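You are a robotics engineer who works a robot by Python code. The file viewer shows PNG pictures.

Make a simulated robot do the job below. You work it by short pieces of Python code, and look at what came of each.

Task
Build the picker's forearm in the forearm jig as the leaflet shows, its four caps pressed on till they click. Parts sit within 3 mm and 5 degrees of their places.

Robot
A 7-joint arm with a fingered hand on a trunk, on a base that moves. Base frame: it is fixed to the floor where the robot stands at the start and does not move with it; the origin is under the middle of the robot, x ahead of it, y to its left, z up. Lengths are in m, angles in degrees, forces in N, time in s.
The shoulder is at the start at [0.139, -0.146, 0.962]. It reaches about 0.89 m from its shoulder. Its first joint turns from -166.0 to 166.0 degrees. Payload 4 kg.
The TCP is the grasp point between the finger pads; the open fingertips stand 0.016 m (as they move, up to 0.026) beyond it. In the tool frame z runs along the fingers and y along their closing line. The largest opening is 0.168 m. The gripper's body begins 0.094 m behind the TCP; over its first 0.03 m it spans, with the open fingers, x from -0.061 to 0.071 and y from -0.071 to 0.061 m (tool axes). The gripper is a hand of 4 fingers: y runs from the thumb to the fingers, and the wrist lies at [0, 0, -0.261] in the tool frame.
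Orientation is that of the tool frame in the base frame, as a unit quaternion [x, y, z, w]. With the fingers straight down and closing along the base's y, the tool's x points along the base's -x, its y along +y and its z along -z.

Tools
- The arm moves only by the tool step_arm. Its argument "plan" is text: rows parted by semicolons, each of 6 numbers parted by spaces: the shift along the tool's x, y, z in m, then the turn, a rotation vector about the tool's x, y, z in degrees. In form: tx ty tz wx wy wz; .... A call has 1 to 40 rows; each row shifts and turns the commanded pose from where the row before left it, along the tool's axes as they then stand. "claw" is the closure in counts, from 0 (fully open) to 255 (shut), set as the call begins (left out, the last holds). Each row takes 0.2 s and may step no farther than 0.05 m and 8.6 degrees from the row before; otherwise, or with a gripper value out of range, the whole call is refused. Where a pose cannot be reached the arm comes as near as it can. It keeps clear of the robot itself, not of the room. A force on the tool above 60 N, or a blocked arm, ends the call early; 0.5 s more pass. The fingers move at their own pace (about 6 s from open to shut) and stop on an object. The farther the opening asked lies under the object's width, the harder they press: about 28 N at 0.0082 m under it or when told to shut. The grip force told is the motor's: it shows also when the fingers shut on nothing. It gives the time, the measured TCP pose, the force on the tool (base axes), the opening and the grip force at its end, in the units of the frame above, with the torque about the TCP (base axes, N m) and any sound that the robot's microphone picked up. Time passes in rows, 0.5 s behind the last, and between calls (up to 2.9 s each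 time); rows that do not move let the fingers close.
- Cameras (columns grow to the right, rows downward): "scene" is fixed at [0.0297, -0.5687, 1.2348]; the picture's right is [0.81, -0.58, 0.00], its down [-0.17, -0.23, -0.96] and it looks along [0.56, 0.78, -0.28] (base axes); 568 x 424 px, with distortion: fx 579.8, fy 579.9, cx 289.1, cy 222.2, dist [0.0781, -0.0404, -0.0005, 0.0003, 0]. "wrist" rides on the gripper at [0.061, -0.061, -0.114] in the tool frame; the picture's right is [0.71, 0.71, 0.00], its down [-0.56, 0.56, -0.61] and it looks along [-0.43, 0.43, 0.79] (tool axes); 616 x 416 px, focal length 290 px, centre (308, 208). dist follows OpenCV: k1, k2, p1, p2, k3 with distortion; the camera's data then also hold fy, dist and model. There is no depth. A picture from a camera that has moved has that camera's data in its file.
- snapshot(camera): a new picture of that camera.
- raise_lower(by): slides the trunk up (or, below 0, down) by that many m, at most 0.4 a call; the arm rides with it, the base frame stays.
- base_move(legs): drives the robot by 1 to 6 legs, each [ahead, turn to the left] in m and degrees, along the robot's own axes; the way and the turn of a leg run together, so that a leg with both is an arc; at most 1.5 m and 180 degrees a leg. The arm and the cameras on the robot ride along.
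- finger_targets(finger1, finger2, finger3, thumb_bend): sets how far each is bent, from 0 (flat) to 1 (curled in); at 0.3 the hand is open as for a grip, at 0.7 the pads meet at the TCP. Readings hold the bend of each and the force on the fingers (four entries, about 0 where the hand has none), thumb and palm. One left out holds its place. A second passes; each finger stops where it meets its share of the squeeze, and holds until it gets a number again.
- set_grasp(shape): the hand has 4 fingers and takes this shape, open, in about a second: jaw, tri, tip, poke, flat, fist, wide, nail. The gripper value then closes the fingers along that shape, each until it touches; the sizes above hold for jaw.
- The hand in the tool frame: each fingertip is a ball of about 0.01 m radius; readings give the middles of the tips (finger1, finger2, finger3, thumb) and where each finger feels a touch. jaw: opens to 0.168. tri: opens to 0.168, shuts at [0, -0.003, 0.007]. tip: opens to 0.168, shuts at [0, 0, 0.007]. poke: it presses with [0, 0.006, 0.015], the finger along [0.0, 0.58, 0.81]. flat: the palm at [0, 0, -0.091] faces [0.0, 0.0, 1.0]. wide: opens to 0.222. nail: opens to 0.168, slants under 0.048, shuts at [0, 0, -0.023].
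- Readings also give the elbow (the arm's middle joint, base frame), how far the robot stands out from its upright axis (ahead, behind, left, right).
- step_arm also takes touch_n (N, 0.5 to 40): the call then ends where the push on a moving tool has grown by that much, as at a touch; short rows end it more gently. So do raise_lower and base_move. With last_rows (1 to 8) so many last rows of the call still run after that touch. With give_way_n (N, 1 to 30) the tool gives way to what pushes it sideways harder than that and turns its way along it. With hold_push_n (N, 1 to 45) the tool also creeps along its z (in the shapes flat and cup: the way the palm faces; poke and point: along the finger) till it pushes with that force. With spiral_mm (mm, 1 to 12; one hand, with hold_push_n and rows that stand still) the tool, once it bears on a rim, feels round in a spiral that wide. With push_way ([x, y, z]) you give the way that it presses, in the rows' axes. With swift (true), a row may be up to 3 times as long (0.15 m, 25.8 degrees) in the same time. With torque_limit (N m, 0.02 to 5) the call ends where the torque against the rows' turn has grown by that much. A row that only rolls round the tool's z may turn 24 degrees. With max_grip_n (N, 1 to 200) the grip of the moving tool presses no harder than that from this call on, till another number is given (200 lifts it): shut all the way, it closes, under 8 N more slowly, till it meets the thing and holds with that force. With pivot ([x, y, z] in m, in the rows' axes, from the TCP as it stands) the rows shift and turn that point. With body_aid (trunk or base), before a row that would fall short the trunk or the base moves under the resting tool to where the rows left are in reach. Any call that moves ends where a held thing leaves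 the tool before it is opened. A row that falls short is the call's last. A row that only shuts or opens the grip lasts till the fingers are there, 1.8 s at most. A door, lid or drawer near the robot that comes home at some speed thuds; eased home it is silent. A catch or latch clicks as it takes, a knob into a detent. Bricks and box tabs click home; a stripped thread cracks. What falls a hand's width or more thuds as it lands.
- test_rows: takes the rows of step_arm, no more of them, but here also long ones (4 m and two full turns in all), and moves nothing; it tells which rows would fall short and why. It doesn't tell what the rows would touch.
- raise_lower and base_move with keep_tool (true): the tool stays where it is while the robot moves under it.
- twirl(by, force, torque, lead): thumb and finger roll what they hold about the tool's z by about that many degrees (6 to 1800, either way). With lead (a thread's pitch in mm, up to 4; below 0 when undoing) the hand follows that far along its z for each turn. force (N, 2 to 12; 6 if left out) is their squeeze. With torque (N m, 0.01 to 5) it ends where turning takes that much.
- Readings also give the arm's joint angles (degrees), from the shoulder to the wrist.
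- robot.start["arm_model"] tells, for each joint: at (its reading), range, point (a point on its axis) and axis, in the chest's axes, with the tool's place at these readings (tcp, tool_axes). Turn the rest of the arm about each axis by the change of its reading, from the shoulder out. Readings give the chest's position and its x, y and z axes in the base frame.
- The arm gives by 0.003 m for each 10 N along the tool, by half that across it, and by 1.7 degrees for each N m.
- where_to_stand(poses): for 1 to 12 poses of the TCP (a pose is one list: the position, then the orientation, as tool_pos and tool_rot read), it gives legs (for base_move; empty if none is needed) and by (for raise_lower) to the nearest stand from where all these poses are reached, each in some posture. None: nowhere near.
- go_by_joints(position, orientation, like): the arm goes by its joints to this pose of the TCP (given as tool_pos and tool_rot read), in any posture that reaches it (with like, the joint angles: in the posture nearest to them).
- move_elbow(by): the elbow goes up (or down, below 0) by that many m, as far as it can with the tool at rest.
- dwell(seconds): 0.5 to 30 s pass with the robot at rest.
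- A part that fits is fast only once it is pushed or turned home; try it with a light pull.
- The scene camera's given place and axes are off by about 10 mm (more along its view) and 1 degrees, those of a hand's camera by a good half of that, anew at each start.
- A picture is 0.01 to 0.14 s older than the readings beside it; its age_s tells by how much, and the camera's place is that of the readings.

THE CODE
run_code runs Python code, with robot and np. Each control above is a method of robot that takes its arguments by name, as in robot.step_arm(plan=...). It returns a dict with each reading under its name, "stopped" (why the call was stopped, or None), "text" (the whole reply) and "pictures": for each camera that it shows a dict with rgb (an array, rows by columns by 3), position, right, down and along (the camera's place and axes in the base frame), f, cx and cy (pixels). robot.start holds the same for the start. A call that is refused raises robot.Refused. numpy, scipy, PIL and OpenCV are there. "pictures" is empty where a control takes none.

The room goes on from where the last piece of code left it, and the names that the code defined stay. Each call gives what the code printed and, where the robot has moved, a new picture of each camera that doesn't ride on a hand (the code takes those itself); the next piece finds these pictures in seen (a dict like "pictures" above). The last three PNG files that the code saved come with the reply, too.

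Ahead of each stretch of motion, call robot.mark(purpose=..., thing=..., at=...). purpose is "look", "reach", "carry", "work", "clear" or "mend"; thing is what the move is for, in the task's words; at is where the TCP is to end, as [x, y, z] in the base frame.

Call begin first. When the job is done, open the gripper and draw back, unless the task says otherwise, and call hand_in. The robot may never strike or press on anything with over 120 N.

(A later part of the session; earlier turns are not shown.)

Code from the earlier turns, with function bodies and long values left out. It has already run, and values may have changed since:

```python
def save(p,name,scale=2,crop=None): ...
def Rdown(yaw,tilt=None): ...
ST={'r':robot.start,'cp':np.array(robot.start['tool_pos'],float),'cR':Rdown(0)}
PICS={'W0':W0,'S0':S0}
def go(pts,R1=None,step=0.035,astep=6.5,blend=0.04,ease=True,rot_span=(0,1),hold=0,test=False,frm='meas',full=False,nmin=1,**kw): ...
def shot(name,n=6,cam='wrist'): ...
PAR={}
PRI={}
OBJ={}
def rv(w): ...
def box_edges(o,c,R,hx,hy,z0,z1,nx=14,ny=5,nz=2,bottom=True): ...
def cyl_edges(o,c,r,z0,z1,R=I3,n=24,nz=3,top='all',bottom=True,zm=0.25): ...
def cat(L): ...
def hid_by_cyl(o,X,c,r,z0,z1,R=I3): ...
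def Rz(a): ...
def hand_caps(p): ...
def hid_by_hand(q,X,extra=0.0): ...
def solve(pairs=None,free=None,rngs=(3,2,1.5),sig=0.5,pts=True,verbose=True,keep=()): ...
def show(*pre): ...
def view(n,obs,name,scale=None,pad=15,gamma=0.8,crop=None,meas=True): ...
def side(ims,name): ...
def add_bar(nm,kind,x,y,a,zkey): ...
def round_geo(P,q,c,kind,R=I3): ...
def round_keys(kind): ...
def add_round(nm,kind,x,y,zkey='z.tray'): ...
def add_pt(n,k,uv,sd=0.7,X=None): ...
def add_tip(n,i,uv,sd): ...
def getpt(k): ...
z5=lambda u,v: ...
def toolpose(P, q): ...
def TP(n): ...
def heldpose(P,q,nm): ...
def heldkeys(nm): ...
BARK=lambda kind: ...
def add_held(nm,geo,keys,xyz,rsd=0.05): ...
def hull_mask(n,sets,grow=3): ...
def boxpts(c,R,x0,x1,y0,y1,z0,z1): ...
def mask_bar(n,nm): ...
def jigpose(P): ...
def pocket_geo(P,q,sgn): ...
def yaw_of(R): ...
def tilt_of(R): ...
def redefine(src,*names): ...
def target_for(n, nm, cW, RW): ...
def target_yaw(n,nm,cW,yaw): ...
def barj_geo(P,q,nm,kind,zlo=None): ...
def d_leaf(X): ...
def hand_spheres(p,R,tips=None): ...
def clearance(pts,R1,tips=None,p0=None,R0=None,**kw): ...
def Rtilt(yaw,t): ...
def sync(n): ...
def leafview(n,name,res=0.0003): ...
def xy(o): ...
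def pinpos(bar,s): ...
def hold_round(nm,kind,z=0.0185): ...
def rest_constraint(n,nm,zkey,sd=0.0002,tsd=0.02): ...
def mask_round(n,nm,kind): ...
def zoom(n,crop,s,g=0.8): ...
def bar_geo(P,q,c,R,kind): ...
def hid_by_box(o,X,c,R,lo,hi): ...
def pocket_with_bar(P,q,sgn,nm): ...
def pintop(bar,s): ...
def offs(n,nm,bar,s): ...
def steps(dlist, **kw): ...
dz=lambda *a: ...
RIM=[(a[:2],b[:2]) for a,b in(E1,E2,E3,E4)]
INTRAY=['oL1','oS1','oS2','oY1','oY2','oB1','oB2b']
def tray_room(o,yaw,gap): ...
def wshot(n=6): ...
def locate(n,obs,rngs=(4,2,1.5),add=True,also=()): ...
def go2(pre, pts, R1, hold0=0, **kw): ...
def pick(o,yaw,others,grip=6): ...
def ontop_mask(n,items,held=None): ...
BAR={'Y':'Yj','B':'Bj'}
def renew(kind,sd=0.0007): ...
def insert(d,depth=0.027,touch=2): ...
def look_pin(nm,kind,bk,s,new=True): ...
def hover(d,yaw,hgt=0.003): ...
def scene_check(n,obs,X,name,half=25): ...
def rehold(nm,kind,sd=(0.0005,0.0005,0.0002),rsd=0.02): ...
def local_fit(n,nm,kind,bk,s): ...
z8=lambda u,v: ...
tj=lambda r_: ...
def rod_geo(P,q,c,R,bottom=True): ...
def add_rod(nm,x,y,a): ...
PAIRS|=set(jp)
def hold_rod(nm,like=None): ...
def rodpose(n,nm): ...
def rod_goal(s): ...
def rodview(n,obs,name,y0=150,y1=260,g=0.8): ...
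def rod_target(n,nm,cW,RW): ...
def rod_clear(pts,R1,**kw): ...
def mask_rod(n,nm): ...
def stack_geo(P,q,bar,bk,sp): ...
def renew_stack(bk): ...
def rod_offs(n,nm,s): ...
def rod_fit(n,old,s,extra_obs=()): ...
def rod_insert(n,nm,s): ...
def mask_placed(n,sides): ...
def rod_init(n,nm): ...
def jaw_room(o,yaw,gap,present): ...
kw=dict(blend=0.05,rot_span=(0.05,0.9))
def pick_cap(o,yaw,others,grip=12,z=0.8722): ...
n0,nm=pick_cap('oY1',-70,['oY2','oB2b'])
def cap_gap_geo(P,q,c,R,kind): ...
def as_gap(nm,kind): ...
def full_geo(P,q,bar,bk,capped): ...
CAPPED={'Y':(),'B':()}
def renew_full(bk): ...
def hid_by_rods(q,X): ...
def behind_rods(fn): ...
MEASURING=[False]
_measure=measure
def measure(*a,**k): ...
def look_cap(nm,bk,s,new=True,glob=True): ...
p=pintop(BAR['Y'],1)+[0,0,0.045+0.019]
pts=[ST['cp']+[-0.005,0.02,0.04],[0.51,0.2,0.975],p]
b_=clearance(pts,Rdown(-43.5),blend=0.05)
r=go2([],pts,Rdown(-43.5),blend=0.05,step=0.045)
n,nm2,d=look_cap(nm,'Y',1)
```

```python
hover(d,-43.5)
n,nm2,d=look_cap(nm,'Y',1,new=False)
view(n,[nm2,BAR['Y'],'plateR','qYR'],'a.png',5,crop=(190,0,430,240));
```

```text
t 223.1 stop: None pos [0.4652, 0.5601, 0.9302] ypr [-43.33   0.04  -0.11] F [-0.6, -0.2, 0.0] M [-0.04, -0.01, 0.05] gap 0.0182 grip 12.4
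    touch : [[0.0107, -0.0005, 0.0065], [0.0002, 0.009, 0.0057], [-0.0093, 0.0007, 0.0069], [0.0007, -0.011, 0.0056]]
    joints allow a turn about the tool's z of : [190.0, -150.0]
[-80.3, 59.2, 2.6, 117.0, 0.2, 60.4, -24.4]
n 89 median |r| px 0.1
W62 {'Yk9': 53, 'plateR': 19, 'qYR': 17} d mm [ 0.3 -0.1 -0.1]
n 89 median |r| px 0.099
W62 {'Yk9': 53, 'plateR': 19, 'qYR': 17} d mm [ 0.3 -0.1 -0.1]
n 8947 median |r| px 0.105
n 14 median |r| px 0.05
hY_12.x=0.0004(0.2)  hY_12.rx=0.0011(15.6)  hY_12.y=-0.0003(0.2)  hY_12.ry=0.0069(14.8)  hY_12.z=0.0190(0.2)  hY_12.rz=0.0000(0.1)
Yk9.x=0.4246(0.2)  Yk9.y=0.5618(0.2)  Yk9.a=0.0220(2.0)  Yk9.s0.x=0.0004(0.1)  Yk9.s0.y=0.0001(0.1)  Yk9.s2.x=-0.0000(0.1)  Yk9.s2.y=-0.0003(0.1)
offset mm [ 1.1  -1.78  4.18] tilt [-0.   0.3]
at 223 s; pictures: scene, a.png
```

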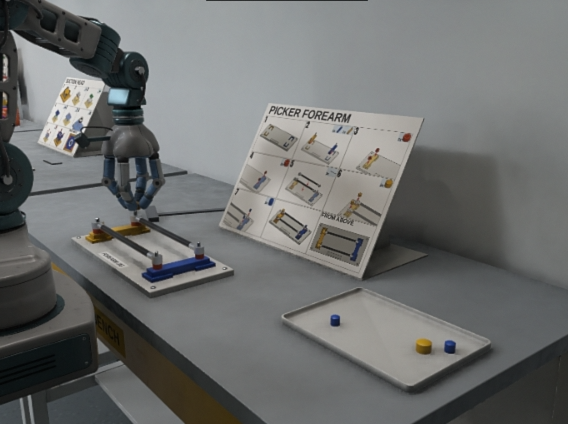

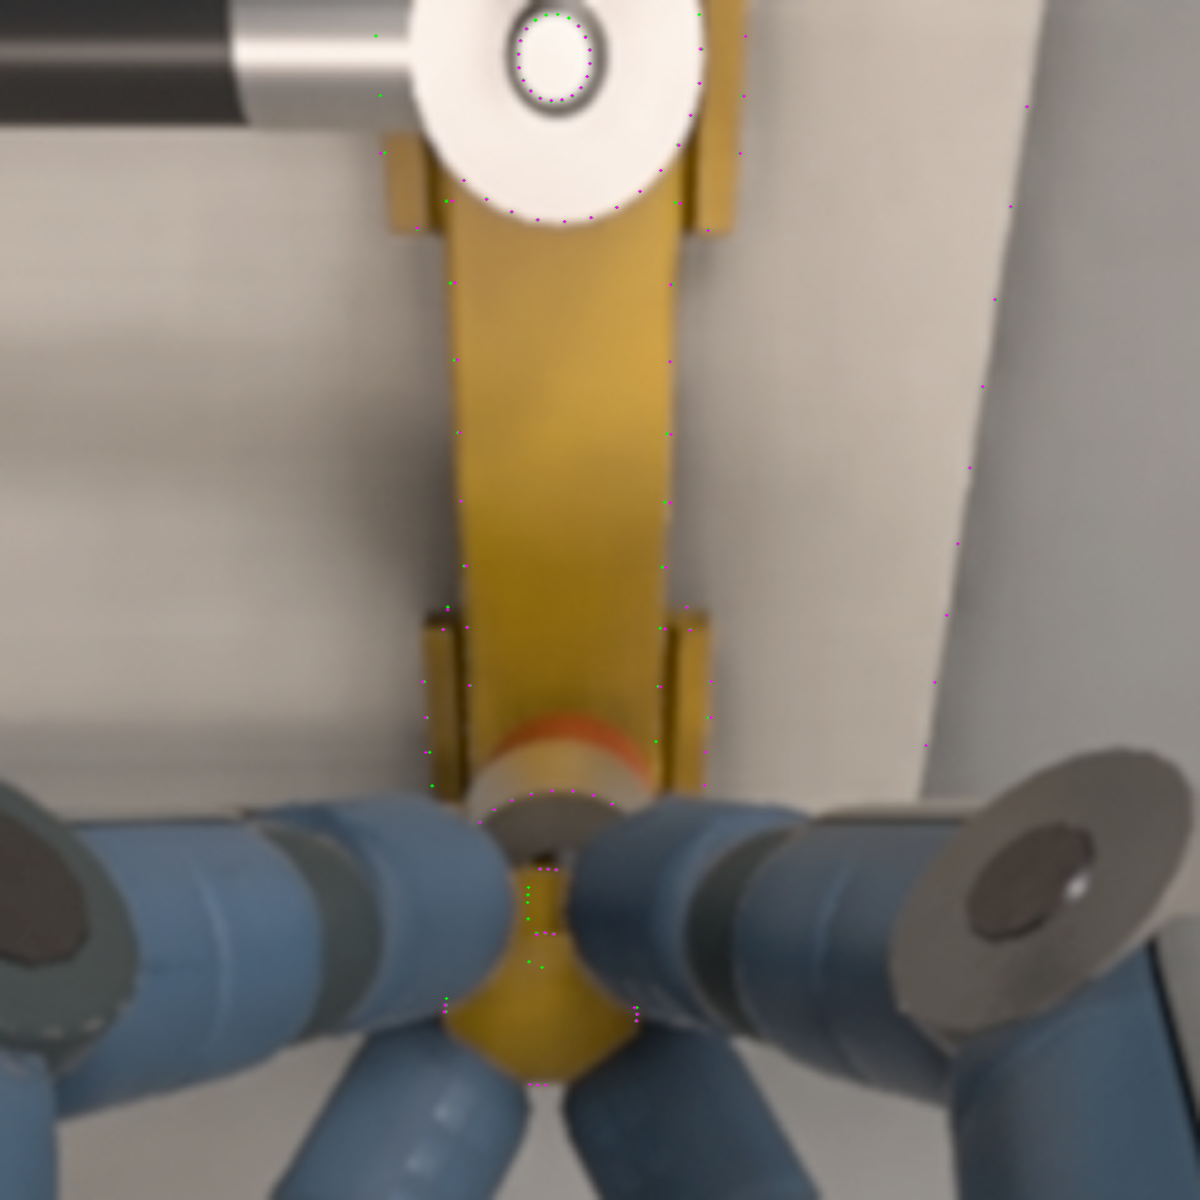

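```python
r=steps([np.array([-d[0],-d[1],0.0015-d[2]])*f for f in(0.6,0.4)])
n,nm2,d=look_cap(nm,'Y',1,new=False,glob=False)
assert np.hypot(d[0],d[1])<0.0009
z0=ST['cp'][2]-d[2]
rows=dz(-0.7,-1,-1,-1,-1,-1,-1,-1,-1,-1);rows[0]=rows[0]-[d[0],d[1],0]
r=steps(rows,touch_n=3);print('depth',(z0-r['tool_pos'][2])*1000);cpk=ST['cp'].copy()
n,nm2,d=look_cap(nm,'Y',1,new=False,glob=False)
side([view(n,[nm2,BAR['Y']],None,7,crop=(250,120,350,230)),scene_check(n,[nm2],pintop(BAR['Y'],1),None)],'a.png')
```

```text
t 224.0 stop: None pos [0.4641, 0.5622, 0.9277] ypr [-43.33   0.04  -0.11] F [-0.6, -0.3, -0.1] M [0.02, -0.01, 0.01] gap 0.0182 grip 12.2
    touch : [[0.0096, -0.0001, 0.0055], [-0.0001, 0.0087, 0.0062], [-0.0103, -0.0002, 0.0056], [-0.0003, -0.0109, 0.0063]]
    joints allow a turn about the tool's z of : [190.0, -150.0]
n 92 median |r| px 0.101
W63 {'Yk9': 57, 'plateR': 20, 'qYR': 15} d mm [-0.4 -0.8 -0.1]
n 92 median |r| px 0.101
W63 {'Yk9': 57, 'plateR': 20, 'qYR': 15} d mm [-0.4 -0.8 -0.1]
n 13 median |r| px 0.036
hY_13.x=0.0005(0.2)  hY_13.rx=-0.0014(15.4)  hY_13.y=-0.0002(0.2)  hY_13.ry=0.0051(14.8)  hY_13.z=0.0190(0.2)  hY_13.rz=0.0000(0.1)
Yk9.x=0.4246(0.2)  Yk9.y=0.5618(0.2)  Yk9.a=0.0220(2.0)  Yk9.s0.x=0.0004(0.1)  Yk9.s0.y=0.0001(0.1)  Yk9.s2.x=-0.0000(0.1)  Yk9.s2.y=-0.0003(0.1)
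offset mm [-0.67 -0.33  2.59] tilt [-0.2  0.2]
t 226.6 stop: None pos [0.4655, 0.5626, 0.9186] ypr [-43.33   0.04  -0.11] F [0.9, -1.0, 1.7] M [-0.01, -0.02, 0.02] gap 0.0186 grip 12.0
    touch : [[0.01, -0.0006, 0.0059], [-0.0008, 0.0086, 0.0058], [-0.01, 0.0, 0.0057], [0.0002, -0.011, 0.0067]]
    joints allow a turn about the tool's z of : [190.0, -150.0]
depth 6.631988776205078
n 85 median |r| px 0.09
W64 {'Yk9': 53, 'plateR': 19, 'qYR': 13} d mm [ 1.4 -0.3 -0.6]
n 85 median |r| px 0.097
W64 {'Yk9': 53, 'plateR': 19, 'qYR': 13} d mm [ 1.4 -0.3 -0.6]
n 14 median |r| px 0.089
hY_14.x=0.0004(0.2)  hY_14.rx=-0.0003(15.4)  hY_14.y=-0.0001(0.2)  hY_14.ry=0.0017(14.7)  hY_14.z=0.0190(0.2)  hY_14.rz=0.0000(0.1)
Yk9.x=0.4246(0.2)  Yk9.y=0.5618(0.2)  Yk9.a=0.0220(2.0)  Yk9.s0.x=0.0004(0.1)  Yk9.s0.y=0.0001(0.1)  Yk9.s2.x=-0.0000(0.1)  Yk9.s2.y=-0.0003(0.1)
offset mm [ 0.35  0.73 -7.38] tilt [-0.1 -0. ]
at 227 s; pictures: scene, a.png
```

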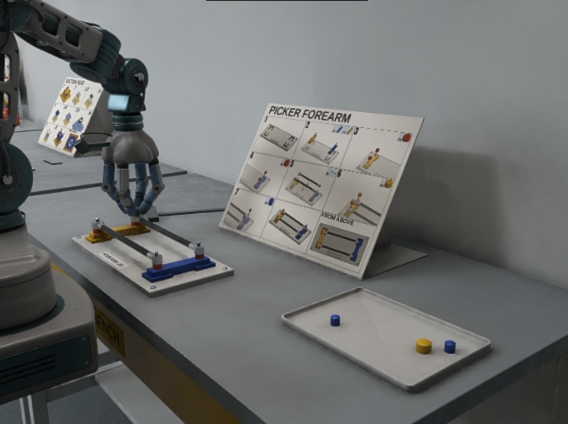

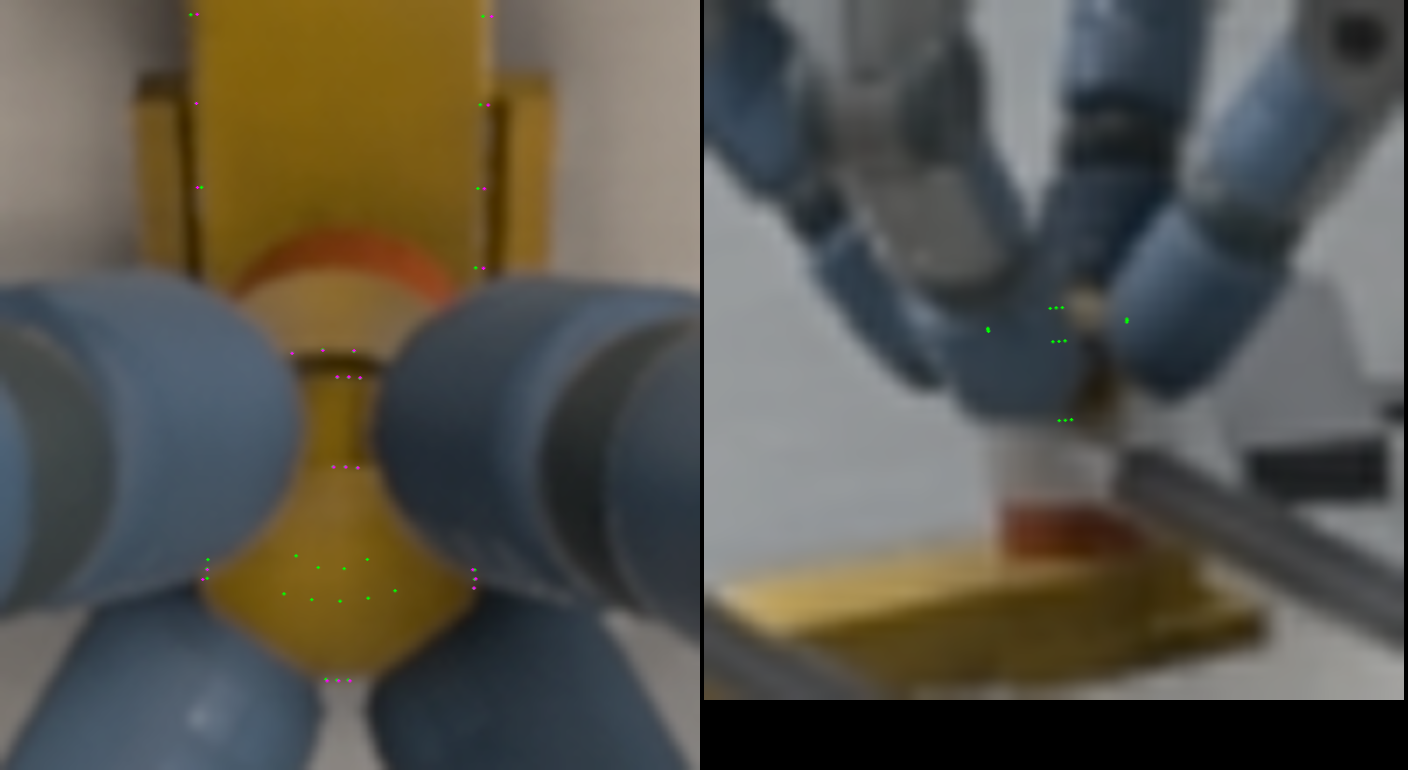

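```python
robot.mark(purpose='work',thing='yellow cap',at=list(ST['cp']))
r=steps(dz(0,0,0,0,0,0),hold_push_n=20);print(r['text'])
n=wshot();mask_round(n,nm,'Y');locate(n,[BAR['Y'],'plateR','qYR'],add=False);offs(n,nm,BAR['Y'],1)
view(n,[nm,BAR['Y']],'a.png',7,crop=(250,120,350,230));
```

```text
t 227.9 stop: None pos [0.4654, 0.5629, 0.9157] ypr [-43.69  -0.55   0.15] F [-1.8, -2.3, 20.4] M [-0.07, 0.03, -0.03] gap 0.0192 grip 12.5
    mean force : [-1.29, -0.97, 14.13]
    touch : [[0.0099, -0.0001, 0.005], [0.0001, 0.0092, 0.0059], [-0.0093, 0.0003, 0.0063], [0.0, -0.011, 0.0069]]
    joints allow a turn about the tool's z of : [190.0, -160.0]
    heard : snap
t: 227.9
tool_pos: [0.4654, 0.5629, 0.9157]
tool_rot: [0.372, 0.928, 0.003, 0.004]
ft_force: [-1.8, -2.3, 20.4]
mean force: [-1.29, -0.97, 14.13]
moment: [-0.07, 0.03, -0.03]
finger_gap: 0.0192
grip_force: 12.5
shape: jaw
bend: [0.67, 0.67, 0.67, 0.65]
finger forces: [12.9, 12.8, 13.2, 0.0, 13.9, 0.0]
fingertips: [[0.0165, -0.0001, 0.0059], [-0.0003, 0.0159, 0.0053], [-0.0162, 0.0001, 0.0062], [-0.0006, -0.0178, 0.0057]]
touch: [[0.0099, -0.0001, 0.005], [0.0001, 0.0092, 0.0059], [-0.0093, 0.0003, 0.0063], [0.0, -0.011, 0.0069]]
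joint angles: [-80.6, 59.1, 3.9, 118.8, 0.3, 56.7, -23.6]
elbow: [0.2214, 0.4639, 1.3024]
joints allow a turn about the tool's z of: [190.0, -160.0]
trunk travel left (down, up): [-0.525, 0.065]
robot x, y, heading: [0.0914, 0.2761, 1.7]
stands out: [0.44, 0.255, 0.338, 0.267]
chest position: [0.0907, 0.2749, 1.0407]
chest axes: [[0.9997, 0.0244, 0.0011], [-0.0244, 0.9997, 0.0006], [-0.0011, -0.0006, 1.0]]
heard: snap
n 81 median |r| px 0.112
W65 {'Yk9': 50, 'plateR': 19, 'qYR': 12} d mm [ 0.5 -0.8 -0.1]
offset mm [  0.55   0.4  -10.3 ] tilt [ 0.6 -0.5]
at 228 s; pictures: scene, a.png
```

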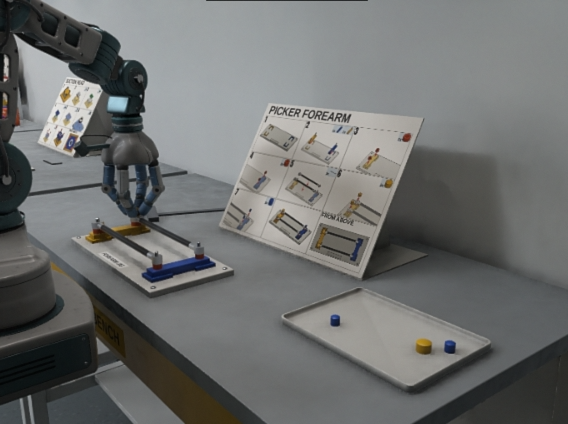

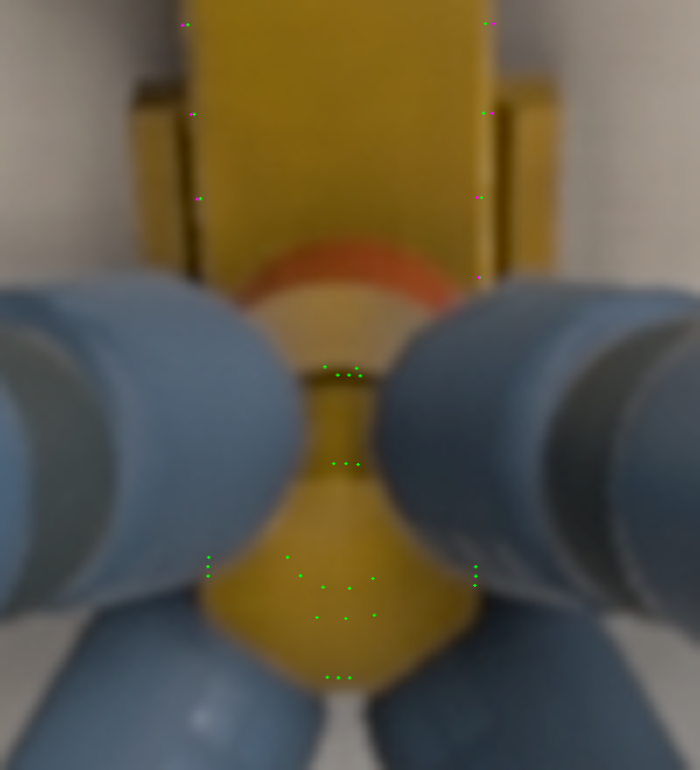

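```python
r=steps(dz(2.5,2.5));zt=r['tool_pos'][2]
r=steps(dz(*[(0.9200-zt)*500]*2,0,0,0))
n=wshot();mask_round(n,nm,'Y');locate(n,['plateR','qYR'],add=False);offs(n,nm,BAR['Y'],1)
side([view(k,[nm,BAR['Y']],None,7,crop=(250,120,350,230),meas=False) for k in('W64',n)],'a.png')
```

```text
t 228.5 stop: None pos [0.4655, 0.5622, 0.916] ypr [-43.69  -0.51   0.04] F [-0.6, -0.4, 8.2] M [-0.03, 0.04, 0.03] gap 0.0192 grip 12.1
    touch : [[0.0103, 0.0001, 0.0049], [-0.0002, 0.0085, 0.0052], [-0.0087, 0.0001, 0.0062], [0.0001, -0.0115, 0.0061]]
    joints allow a turn about the tool's z of : [190.0, -160.0]
t 229.6 stop: None pos [0.465, 0.5642, 0.9169] ypr [-43.69  -0.36  -0.02] F [1.0, -0.2, 1.1] M [-0.05, 0.02, 0.01] gap 0.0191 grip 12.2
    mean force : [-0.15, -0.65, 0.74]
    touch : [[0.0103, -0.0005, 0.0055], [0.0, 0.0087, 0.006], [-0.0088, 0.0005, 0.006], [-0.0005, -0.0105, 0.0057]]
    joints allow a turn about the tool's z of : [190.0, -160.0]
n 31 median |r| px 0.109
W66 {'plateR': 19, 'qYR': 12} d mm [-0.2  0.4  0.5]
offset mm [ 0.69  0.44 -9.29] tilt [ 0.3 -0.5]
at 230 s; pictures: scene, a.png
```

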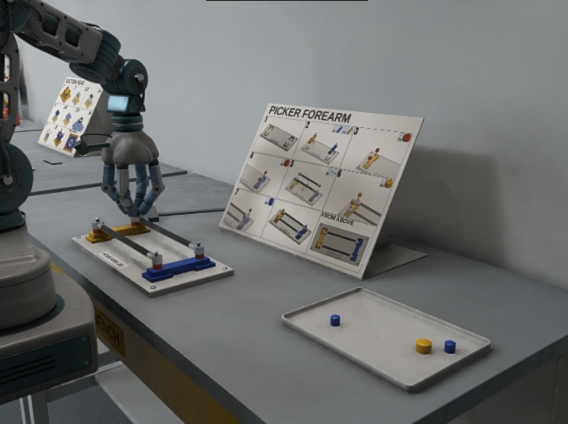

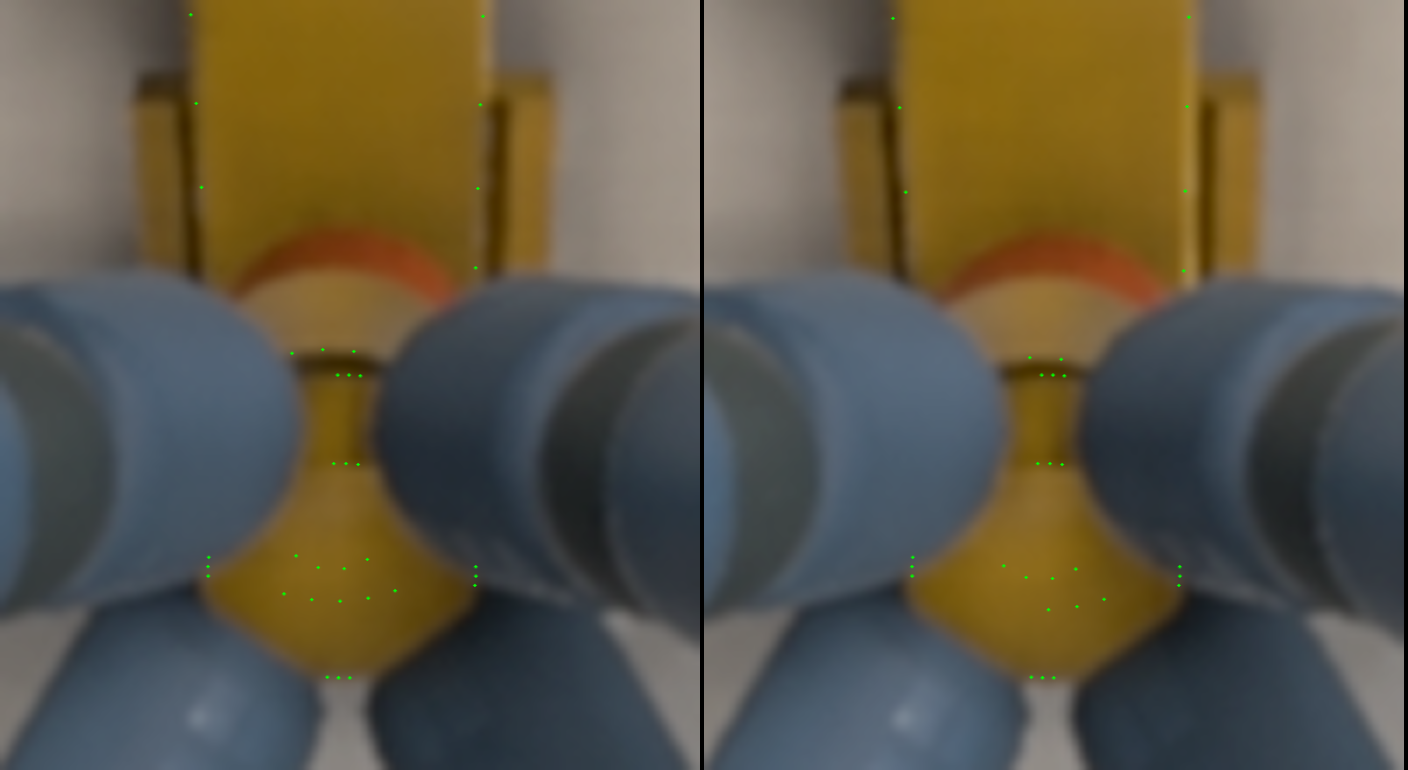

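```python
r=steps(dz(1.2,1.3,0,0,0))
n1=n;n=wshot();mask_round(n,nm,'Y');locate(n,['plateR','qYR'],add=False);offs(n,nm,BAR['Y'],1)
side([view(k,[nm,BAR['Y']],None,7,crop=(250,120,350,230),meas=False) for k in(n1,n)],'a.png')
def column(k): return PICS[k]['rgb'][145:182,297:302].astype(float).mean(1)
def red_edge(k):
    c=column(k);rr=c[:,0]/(c[:,1]+1);w=np.clip(rr-np.median(rr)-0.15,0,None);return round(145+float((w*np.arange(len(w))).sum()/w.sum()),2)
print([red_edge(k) for k in('W63','W64','W65',n1,n)])
```

```text
t 230.7 stop: None pos [0.4655, 0.5616, 0.919] ypr [-43.69  -0.36  -0.02] F [-0.4, 0.2, -1.4] M [-0.01, -0.02, -0.01] gap 0.0189 grip 11.7
    mean force : [-0.66, -0.25, -1.31]
    touch : [[0.0099, 0.0004, 0.0053], [-0.0002, 0.0087, 0.0059], [-0.009, 0.0, 0.0055], [0.0005, -0.0104, 0.0052]]
    joints allow a turn about the tool's z of : [190.0, -160.0]
n 31 median |r| px 0.102
W67 {'plateR': 19, 'qYR': 12} d mm [ 0.1  0.6 -0.1]
offset mm [ 0.12  0.56 -6.77] tilt [ 0.3 -0.4]
[148.58, 155.02, 156.64, 155.82, 156.21]
at 231 s; pictures: scene, a.png
```

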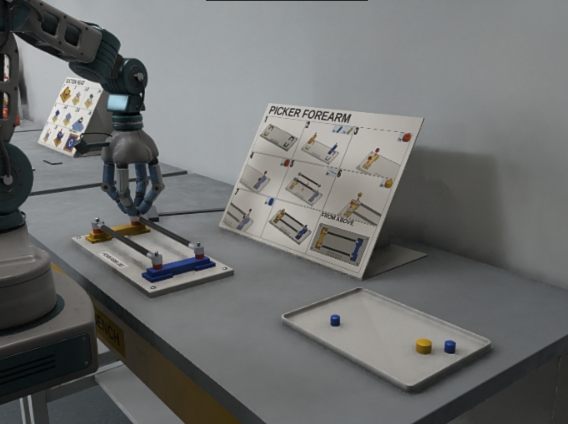

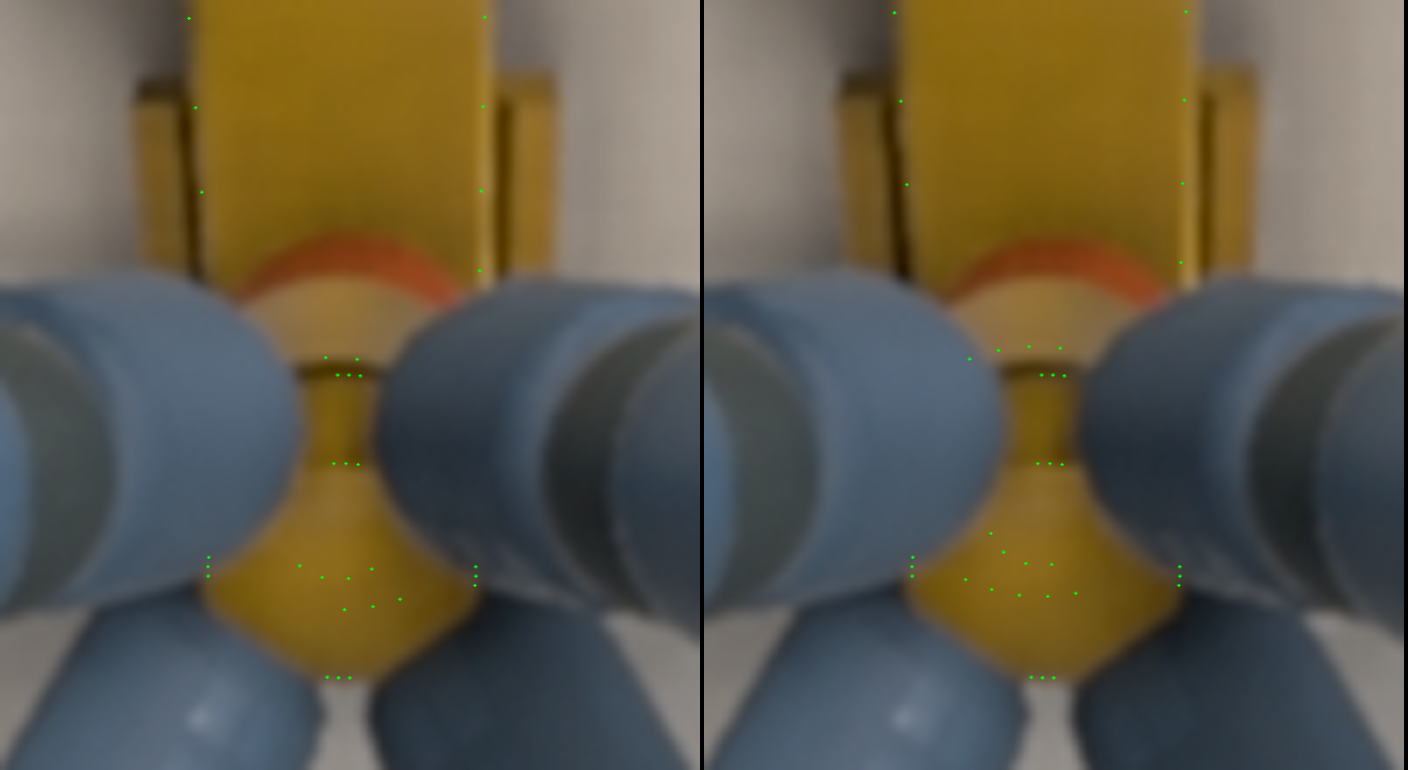

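```python
sync(n);CAPPED['Y']=(1,)
r=steps(dz(-1.2,-1.1))
robot.mark(purpose='clear',thing='yellow cap',at=list(ST['cp']+[0,0,0.03]))
r=steps(dz(0,0,0,3,7,10,12),claw=209)
robot.mark(purpose='reach',thing='yellow cap',at=[*xy('oY2'),0.872])
pts=[ST['cp']+[0.005,-0.04,0.014],[0.52,0.1,0.958],[*xy('oY2'),0.935],[*xy('oY2'),0.90]];kw=dict(blend=0.05,rot_span=(0.05,0.9))
b_=clearance(pts,Rdown(-83),**kw);assert b_['leaf'][0]>0.02
r=go2([],pts,Rdown(-83),step=0.045,**kw);print(r['joint angles'],r['fingertips'])
n=wshot();locate(n,INTRAY);sync(n);print(ST['cp'],xy('oY2'))
view(n,INTRAY,'a.png',2,crop=(0,0,616,416));save(shot('Sx',cam='scene'),'b.png',6,(60,195,250,305))
```

```text
t 231.3 stop: None pos [0.4662, 0.5624, 0.9174] ypr [-43.69  -0.36  -0.02] F [-0.6, -0.6, -1.4] M [-0.02, 0.0, -0.01] gap 0.0189 grip 11.9
    touch : [[0.0104, -0.0003, 0.0054], [0.0008, 0.0089, 0.0063], [-0.0084, 0.0002, 0.0062], [0.0007, -0.011, 0.0059]]
    joints allow a turn about the tool's z of : [190.0, -160.0]
t 233.9 stop: None pos [0.4643, 0.5615, 0.9497] ypr [-43.69  -0.26   0.02] F [0.4, -0.2, -0.3] M [0.0, -0.02, 0.0] gap 0.03 grip 0.0
    joints allow a turn about the tool's z of : [190.0, -160.0]
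{'leaf': (0.1417, 'f2.1', array([0.528, 0.061, 0.954])), 'wall': (0.2767, 'f2.1', array([ 0.565, -0.127,  0.9  ])), 'table': (0.0334, 'f4.2', array([ 0.565, -0.127,  0.9  ]))}
t 238.2 stop: None pos [0.5675, -0.1268, 0.8983] ypr [-82.71   0.18   0.31] F [-0.4, 0.3, 0.1] M [0.02, 0.01, 0.01] gap 0.03 grip 0.0
    joints allow a turn about the tool's z of : [240.0, -110.0]
[0.7, 59.0, 39.9, 69.3, 0.0, 71.1, -65.6] [[0.0246, 0.0002, 0.0066], [-0.0002, 0.0249, 0.0067], [-0.0239, 0.0005, 0.0064], [-0.001, -0.024, 0.0071]]
n 66 median |r| px 0.117
W68 {'oY2': 27, 'oB1': 0, 'oB2b': 39} d mm [ 0.5  1.1 -0.6]
[ 0.5677 -0.1264  0.8981] [ 0.5655 -0.1268]
at 238 s; pictures: scene, a.png, b.png
```

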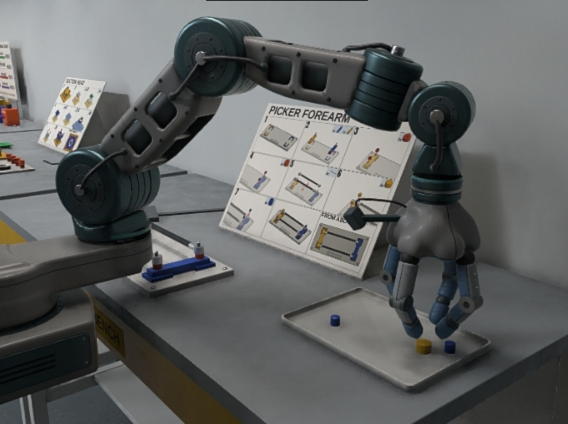

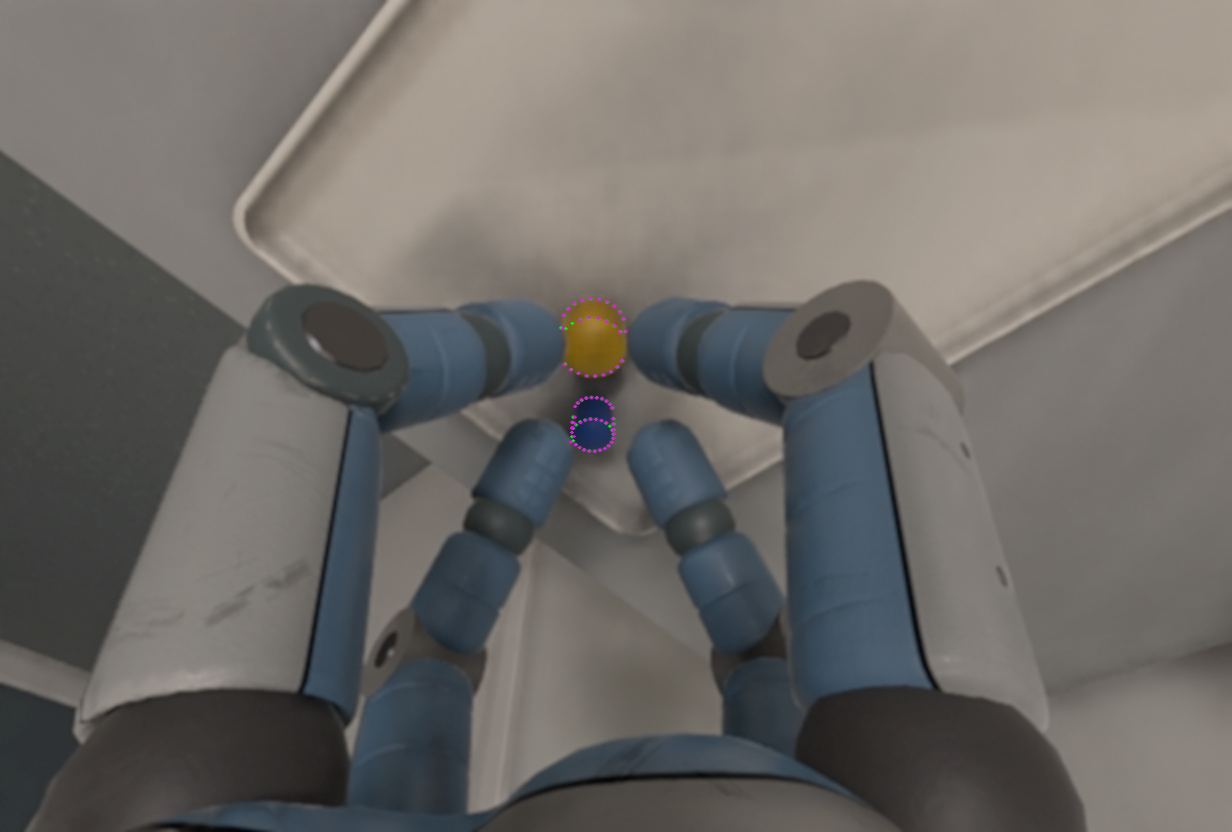

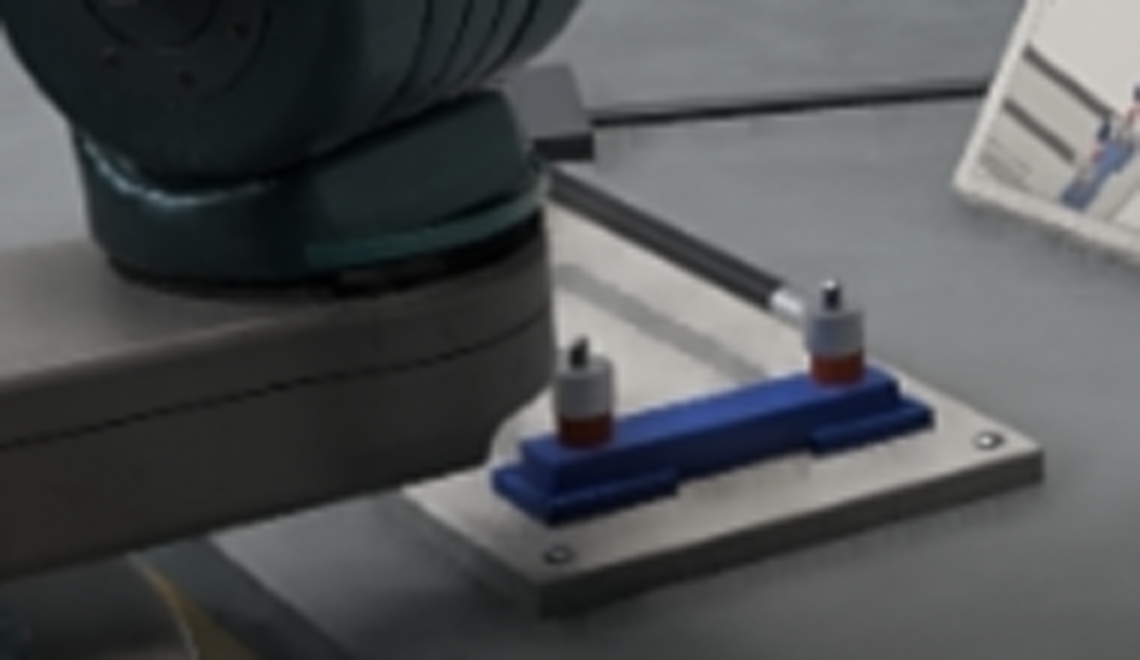

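```python
def pick_cap(o,yaw,others,grip=12,z=0.8724):
    kind=OBJ[o]['kind'];g=np.array([*xy(o),z])
    r=go([g+[0,0,0.015],g],Rdown(yaw),frm='cmd',step=0.005,blend=0.004,touch_n=2)
    assert r['tool_pos'][2]<0.8755
    r=go(ST['cp'],frm='cmd',claw=255,max_grip_n=grip,hold=2);print(r['fingertips'],r['finger forces'])
    n=wshot();nm='h'+o[1:]+'c';hold_round(nm,kind,ST['cp'][2]-PAR['z.tray']);as_gap(nm,kind);INTRAY.remove(o);mask_round(n,nm,kind)
    PRI[nm+'.x']=(0.0004,0.001);PRI[nm+'.y']=(0.0,0.001)
    rest_constraint(n,nm,'z.tray',0.0004);jp=[(n,k) for k in others+[nm]]
    solve(jp,free=lambda k:k.startswith((n+'.',nm+'.')),rngs=(3,2,1.5));PAIRS.update(jp);show(nm+'.');sync(n)
    view(n,[nm],'c.png',8,crop=(260,150,340,240),gamma=0.6)
    assert min(r['finger forces'][i] for i in(0,1,2,4))>4
    return n,nm
n0,nm=pick_cap('oY2',-83,['oB2b'])
robot.mark(purpose='carry',thing='yellow cap',at=list(pintop(BAR['Y'],-1)+[0,0,0.011]))
p=pintop(BAR['Y'],-1)+[0,0,0.042+0.019]
pts=[ST['cp']+[0,0,0.08],[0.48,0.2,0.975],p];b_=clearance(pts,Rdown(-43.5),blend=0.05);assert b_['leaf'][0]>0.02
r=go2(dz(4,8,12),pts,Rdown(-43.5),blend=0.05,step=0.045);print(r['joint angles'],r['finger forces'])
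n,nm2,d=look_cap(nm,'Y',-1)
view(n,[nm2,BAR['Y'],'plateR','qYR'],'a.png',5,crop=(190,60,430,300));
```

```text
t 240.1 stop: None pos [0.5654, -0.1271, 0.874] ypr [-83.27  -0.16   0.01] F [-0.1, 0.5, 0.0] M [0.04, -0.04, -0.03] gap 0.03 grip 0.0
    joints allow a turn about the tool's z of : [240.0, -110.0]
t 241.7 stop: None pos [0.5654, -0.127, 0.8741] ypr [-83.27  -0.33  -0.14] F [-0.1, 0.0, -0.7] M [0.0, 0.01, 0.01] gap 0.0171 grip 11.7
    mean force : [-0.12, 0.16, 0.1]
    touch : [[0.0098, 0.0009, 0.0075], [0.0002, 0.0106, 0.0066], [-0.0076, -0.0004, 0.0076], [0.0001, -0.0101, 0.0068]]
    joints allow a turn about the tool's z of : [240.0, -110.0]
[[0.0168, 0.0005, 0.0057], [-0.0001, 0.0171, 0.0053], [-0.0164, -0.0003, 0.0064], [-0.0001, -0.0165, 0.006]] [10.2, 9.7, 10.3, 0.1, 9.7, 0.0]
n 30 median |r| px 0.212
hY2c.x=0.0003(0.7)  hY2c.rx=-0.0078(16.8)  hY2c.y=0.0003(0.7)  hY2c.ry=0.0046(16.3)  hY2c.z=0.0209(0.5)  hY2c.rz=-0.0000(0.1)
{'leaf': (0.1609, 'f2.1', array([0.519, 0.05 , 0.965])), 'wall': (0.2822, 'f2.1', array([ 0.565, -0.128,  0.883])), 'table': (0.0108, 'f3.2', array([ 0.565, -0.128,  0.877]))}
t 246.5 stop: None pos [0.3823, 0.5615, 0.9687] ypr [-43.43   0.15  -0.06] F [0.4, 0.2, 0.2] M [0.0, 0.0, 0.01] gap 0.0171 grip 11.7
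    touch : [[0.0103, 0.0005, 0.0071], [-0.0005, 0.0097, 0.0067], [-0.0084, 0.0003, 0.0068], [-0.0001, -0.0097, 0.0076]]
    joints allow a turn about the tool's z of : [190.0, -180.0]
[-86.4, 59.9, -12.9, 125.2, -0.3, 67.9, -18.5] [9.7, 9.5, 10.3, 0.1, 9.7, 0.1]
n 104 median |r| px 0.191
W70 {'Yk10': 49, 'plateR': 39, 'qYR': 16} d mm [ 0.7 -1.  -0.3]
n 104 median |r| px 0.2
W70 {'Yk10': 49, 'plateR': 39, 'qYR': 16} d mm [ 0.7 -0.9 -0.2]
n 9324 median |r| px 0.107
n 10 median |r| px 0.128
hY_15.x=0.0002(0.2)  hY_15.rx=-0.0026(16.3)  hY_15.y=0.0003(0.2)  hY_15.ry=0.0024(15.6)  hY_15.z=0.0209(0.2)  hY_15.rz=-0.0000(0.1)
Yk10.x=0.4245(0.3)  Yk10.y=0.5620(0.4)  Yk10.a=0.0152(9.5)  Yk10.s0.x=0.0002(0.2)  Yk10.s0.y=-0.0001(0.2)  Yk10.s2.x=0.0000(0.2)  Yk10.s2.y=0.0000(0.2)
offset mm [-1.96  1.21 40.28] tilt [-0.2  0.3]
at 247 s; pictures: scene, c.png, a.png
```

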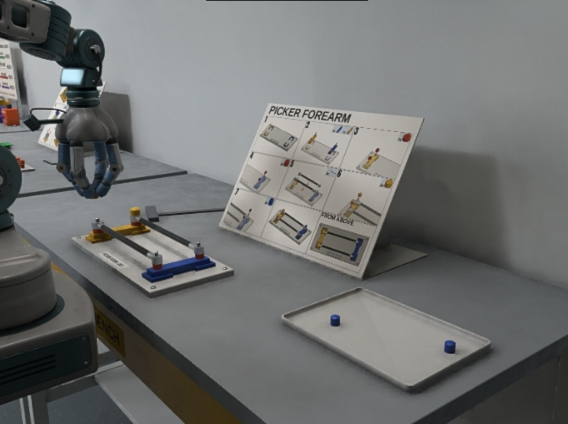

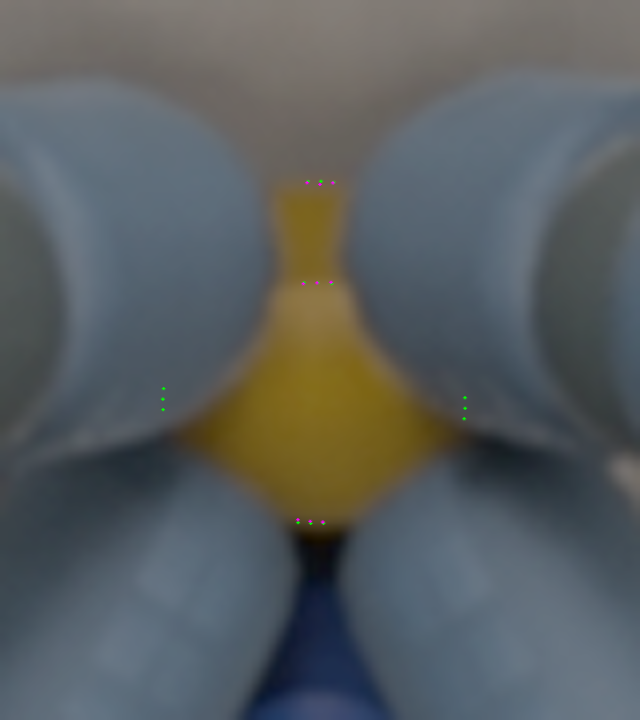

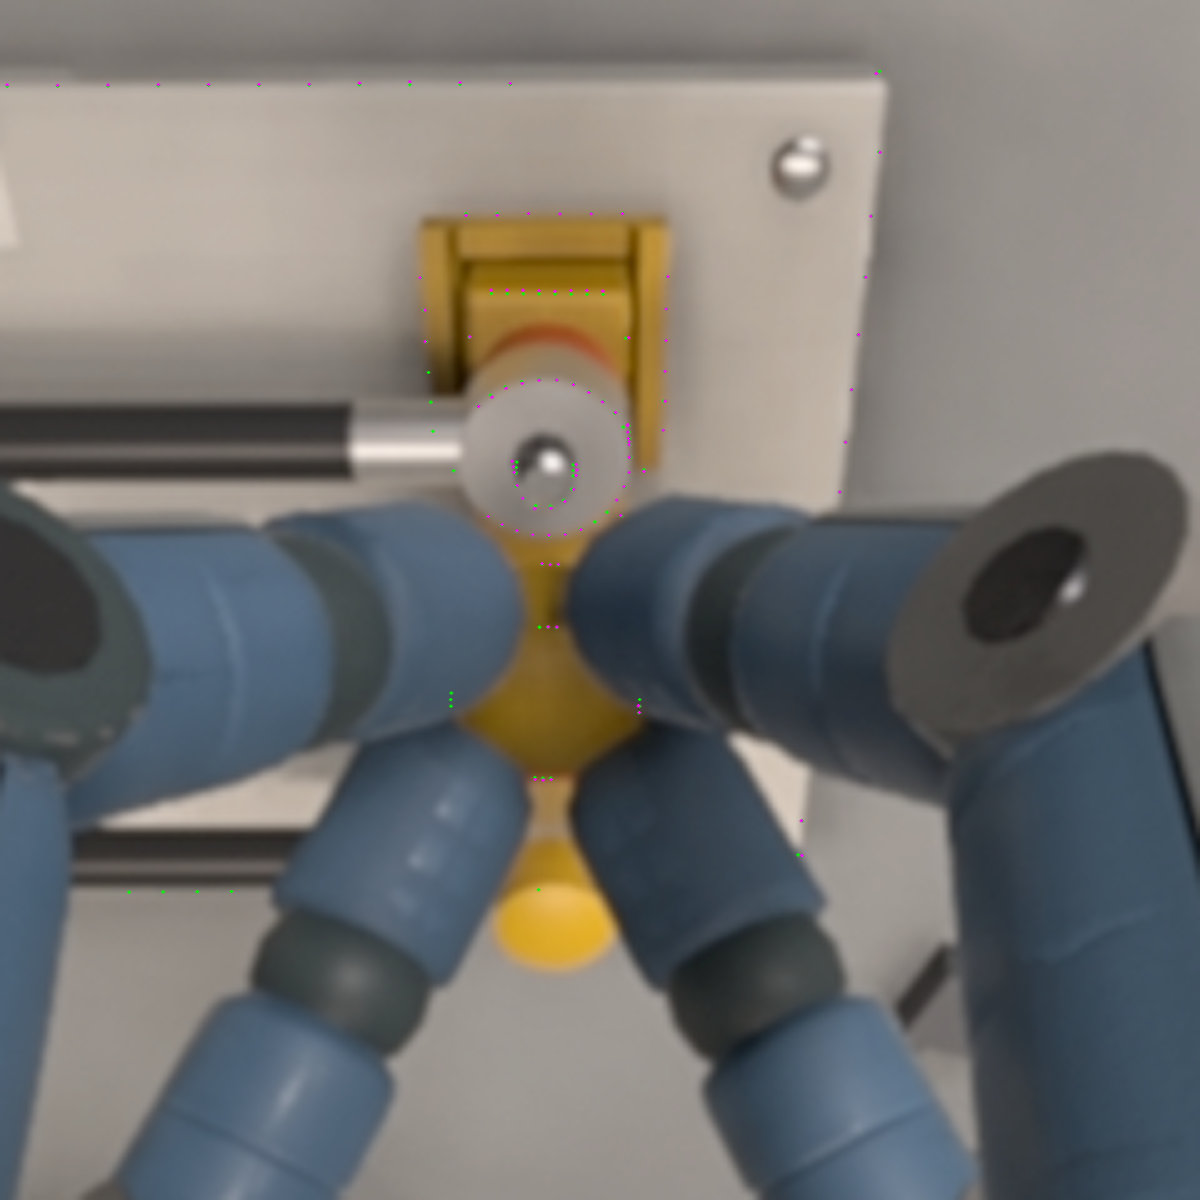

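```python
hover(d*[0.7,0.7,1],-43.5,0.002)
n,nm2,d=look_cap(nm,'Y',-1,new=False)
view(n,[nm2,BAR['Y'],'plateR','qYR'],'a.png',6,crop=(220,80,400,240));
```

```text
t 248.3 stop: None pos [0.3838, 0.5613, 0.9297] ypr [-43.54  -0.17  -0.19] F [0.4, 0.4, -0.5] M [-0.01, 0.03, -0.02] gap 0.0171 grip 12.1
    touch : [[0.0103, 0.0012, 0.0074], [-0.0002, 0.01, 0.0072], [-0.0085, -0.0003, 0.0067], [0.0007, -0.0101, 0.007]]
    joints allow a turn about the tool's z of : [190.0, -160.0]
[-86.0, 59.6, -9.9, 130.7, 0.3, 59.2, -19.0]
n 88 median |r| px 0.279
W71 {'Yk10': 34, 'plateR': 34, 'qYR': 20} d mm [ 0.6  0.3 -0.3]
n 88 median |r| px 0.294
W71 {'Yk10': 34, 'plateR': 34, 'qYR': 20} d mm [ 0.6  0.3 -0.3]
n 9413 median |r| px 0.105
n 9 median |r| px 0.106
hY_16.x=0.0003(0.2)  hY_16.rx=-0.0085(16.5)  hY_16.y=0.0004(0.2)  hY_16.ry=0.0031(15.7)  hY_16.z=0.0209(0.2)  hY_16.rz=0.0000(0.1)
Yk10.x=0.4244(0.2)  Yk10.y=0.5622(0.2)  Yk10.a=0.0205(4.0)  Yk10.s0.x=0.0004(0.2)  Yk10.s0.y=-0.0001(0.2)  Yk10.s2.x=0.0000(0.2)  Yk10.s2.y=0.0000(0.2)
offset mm [ 0.92 -0.24  0.56] tilt [-0.4  0. ]
at 248 s; pictures: scene, a.png
```

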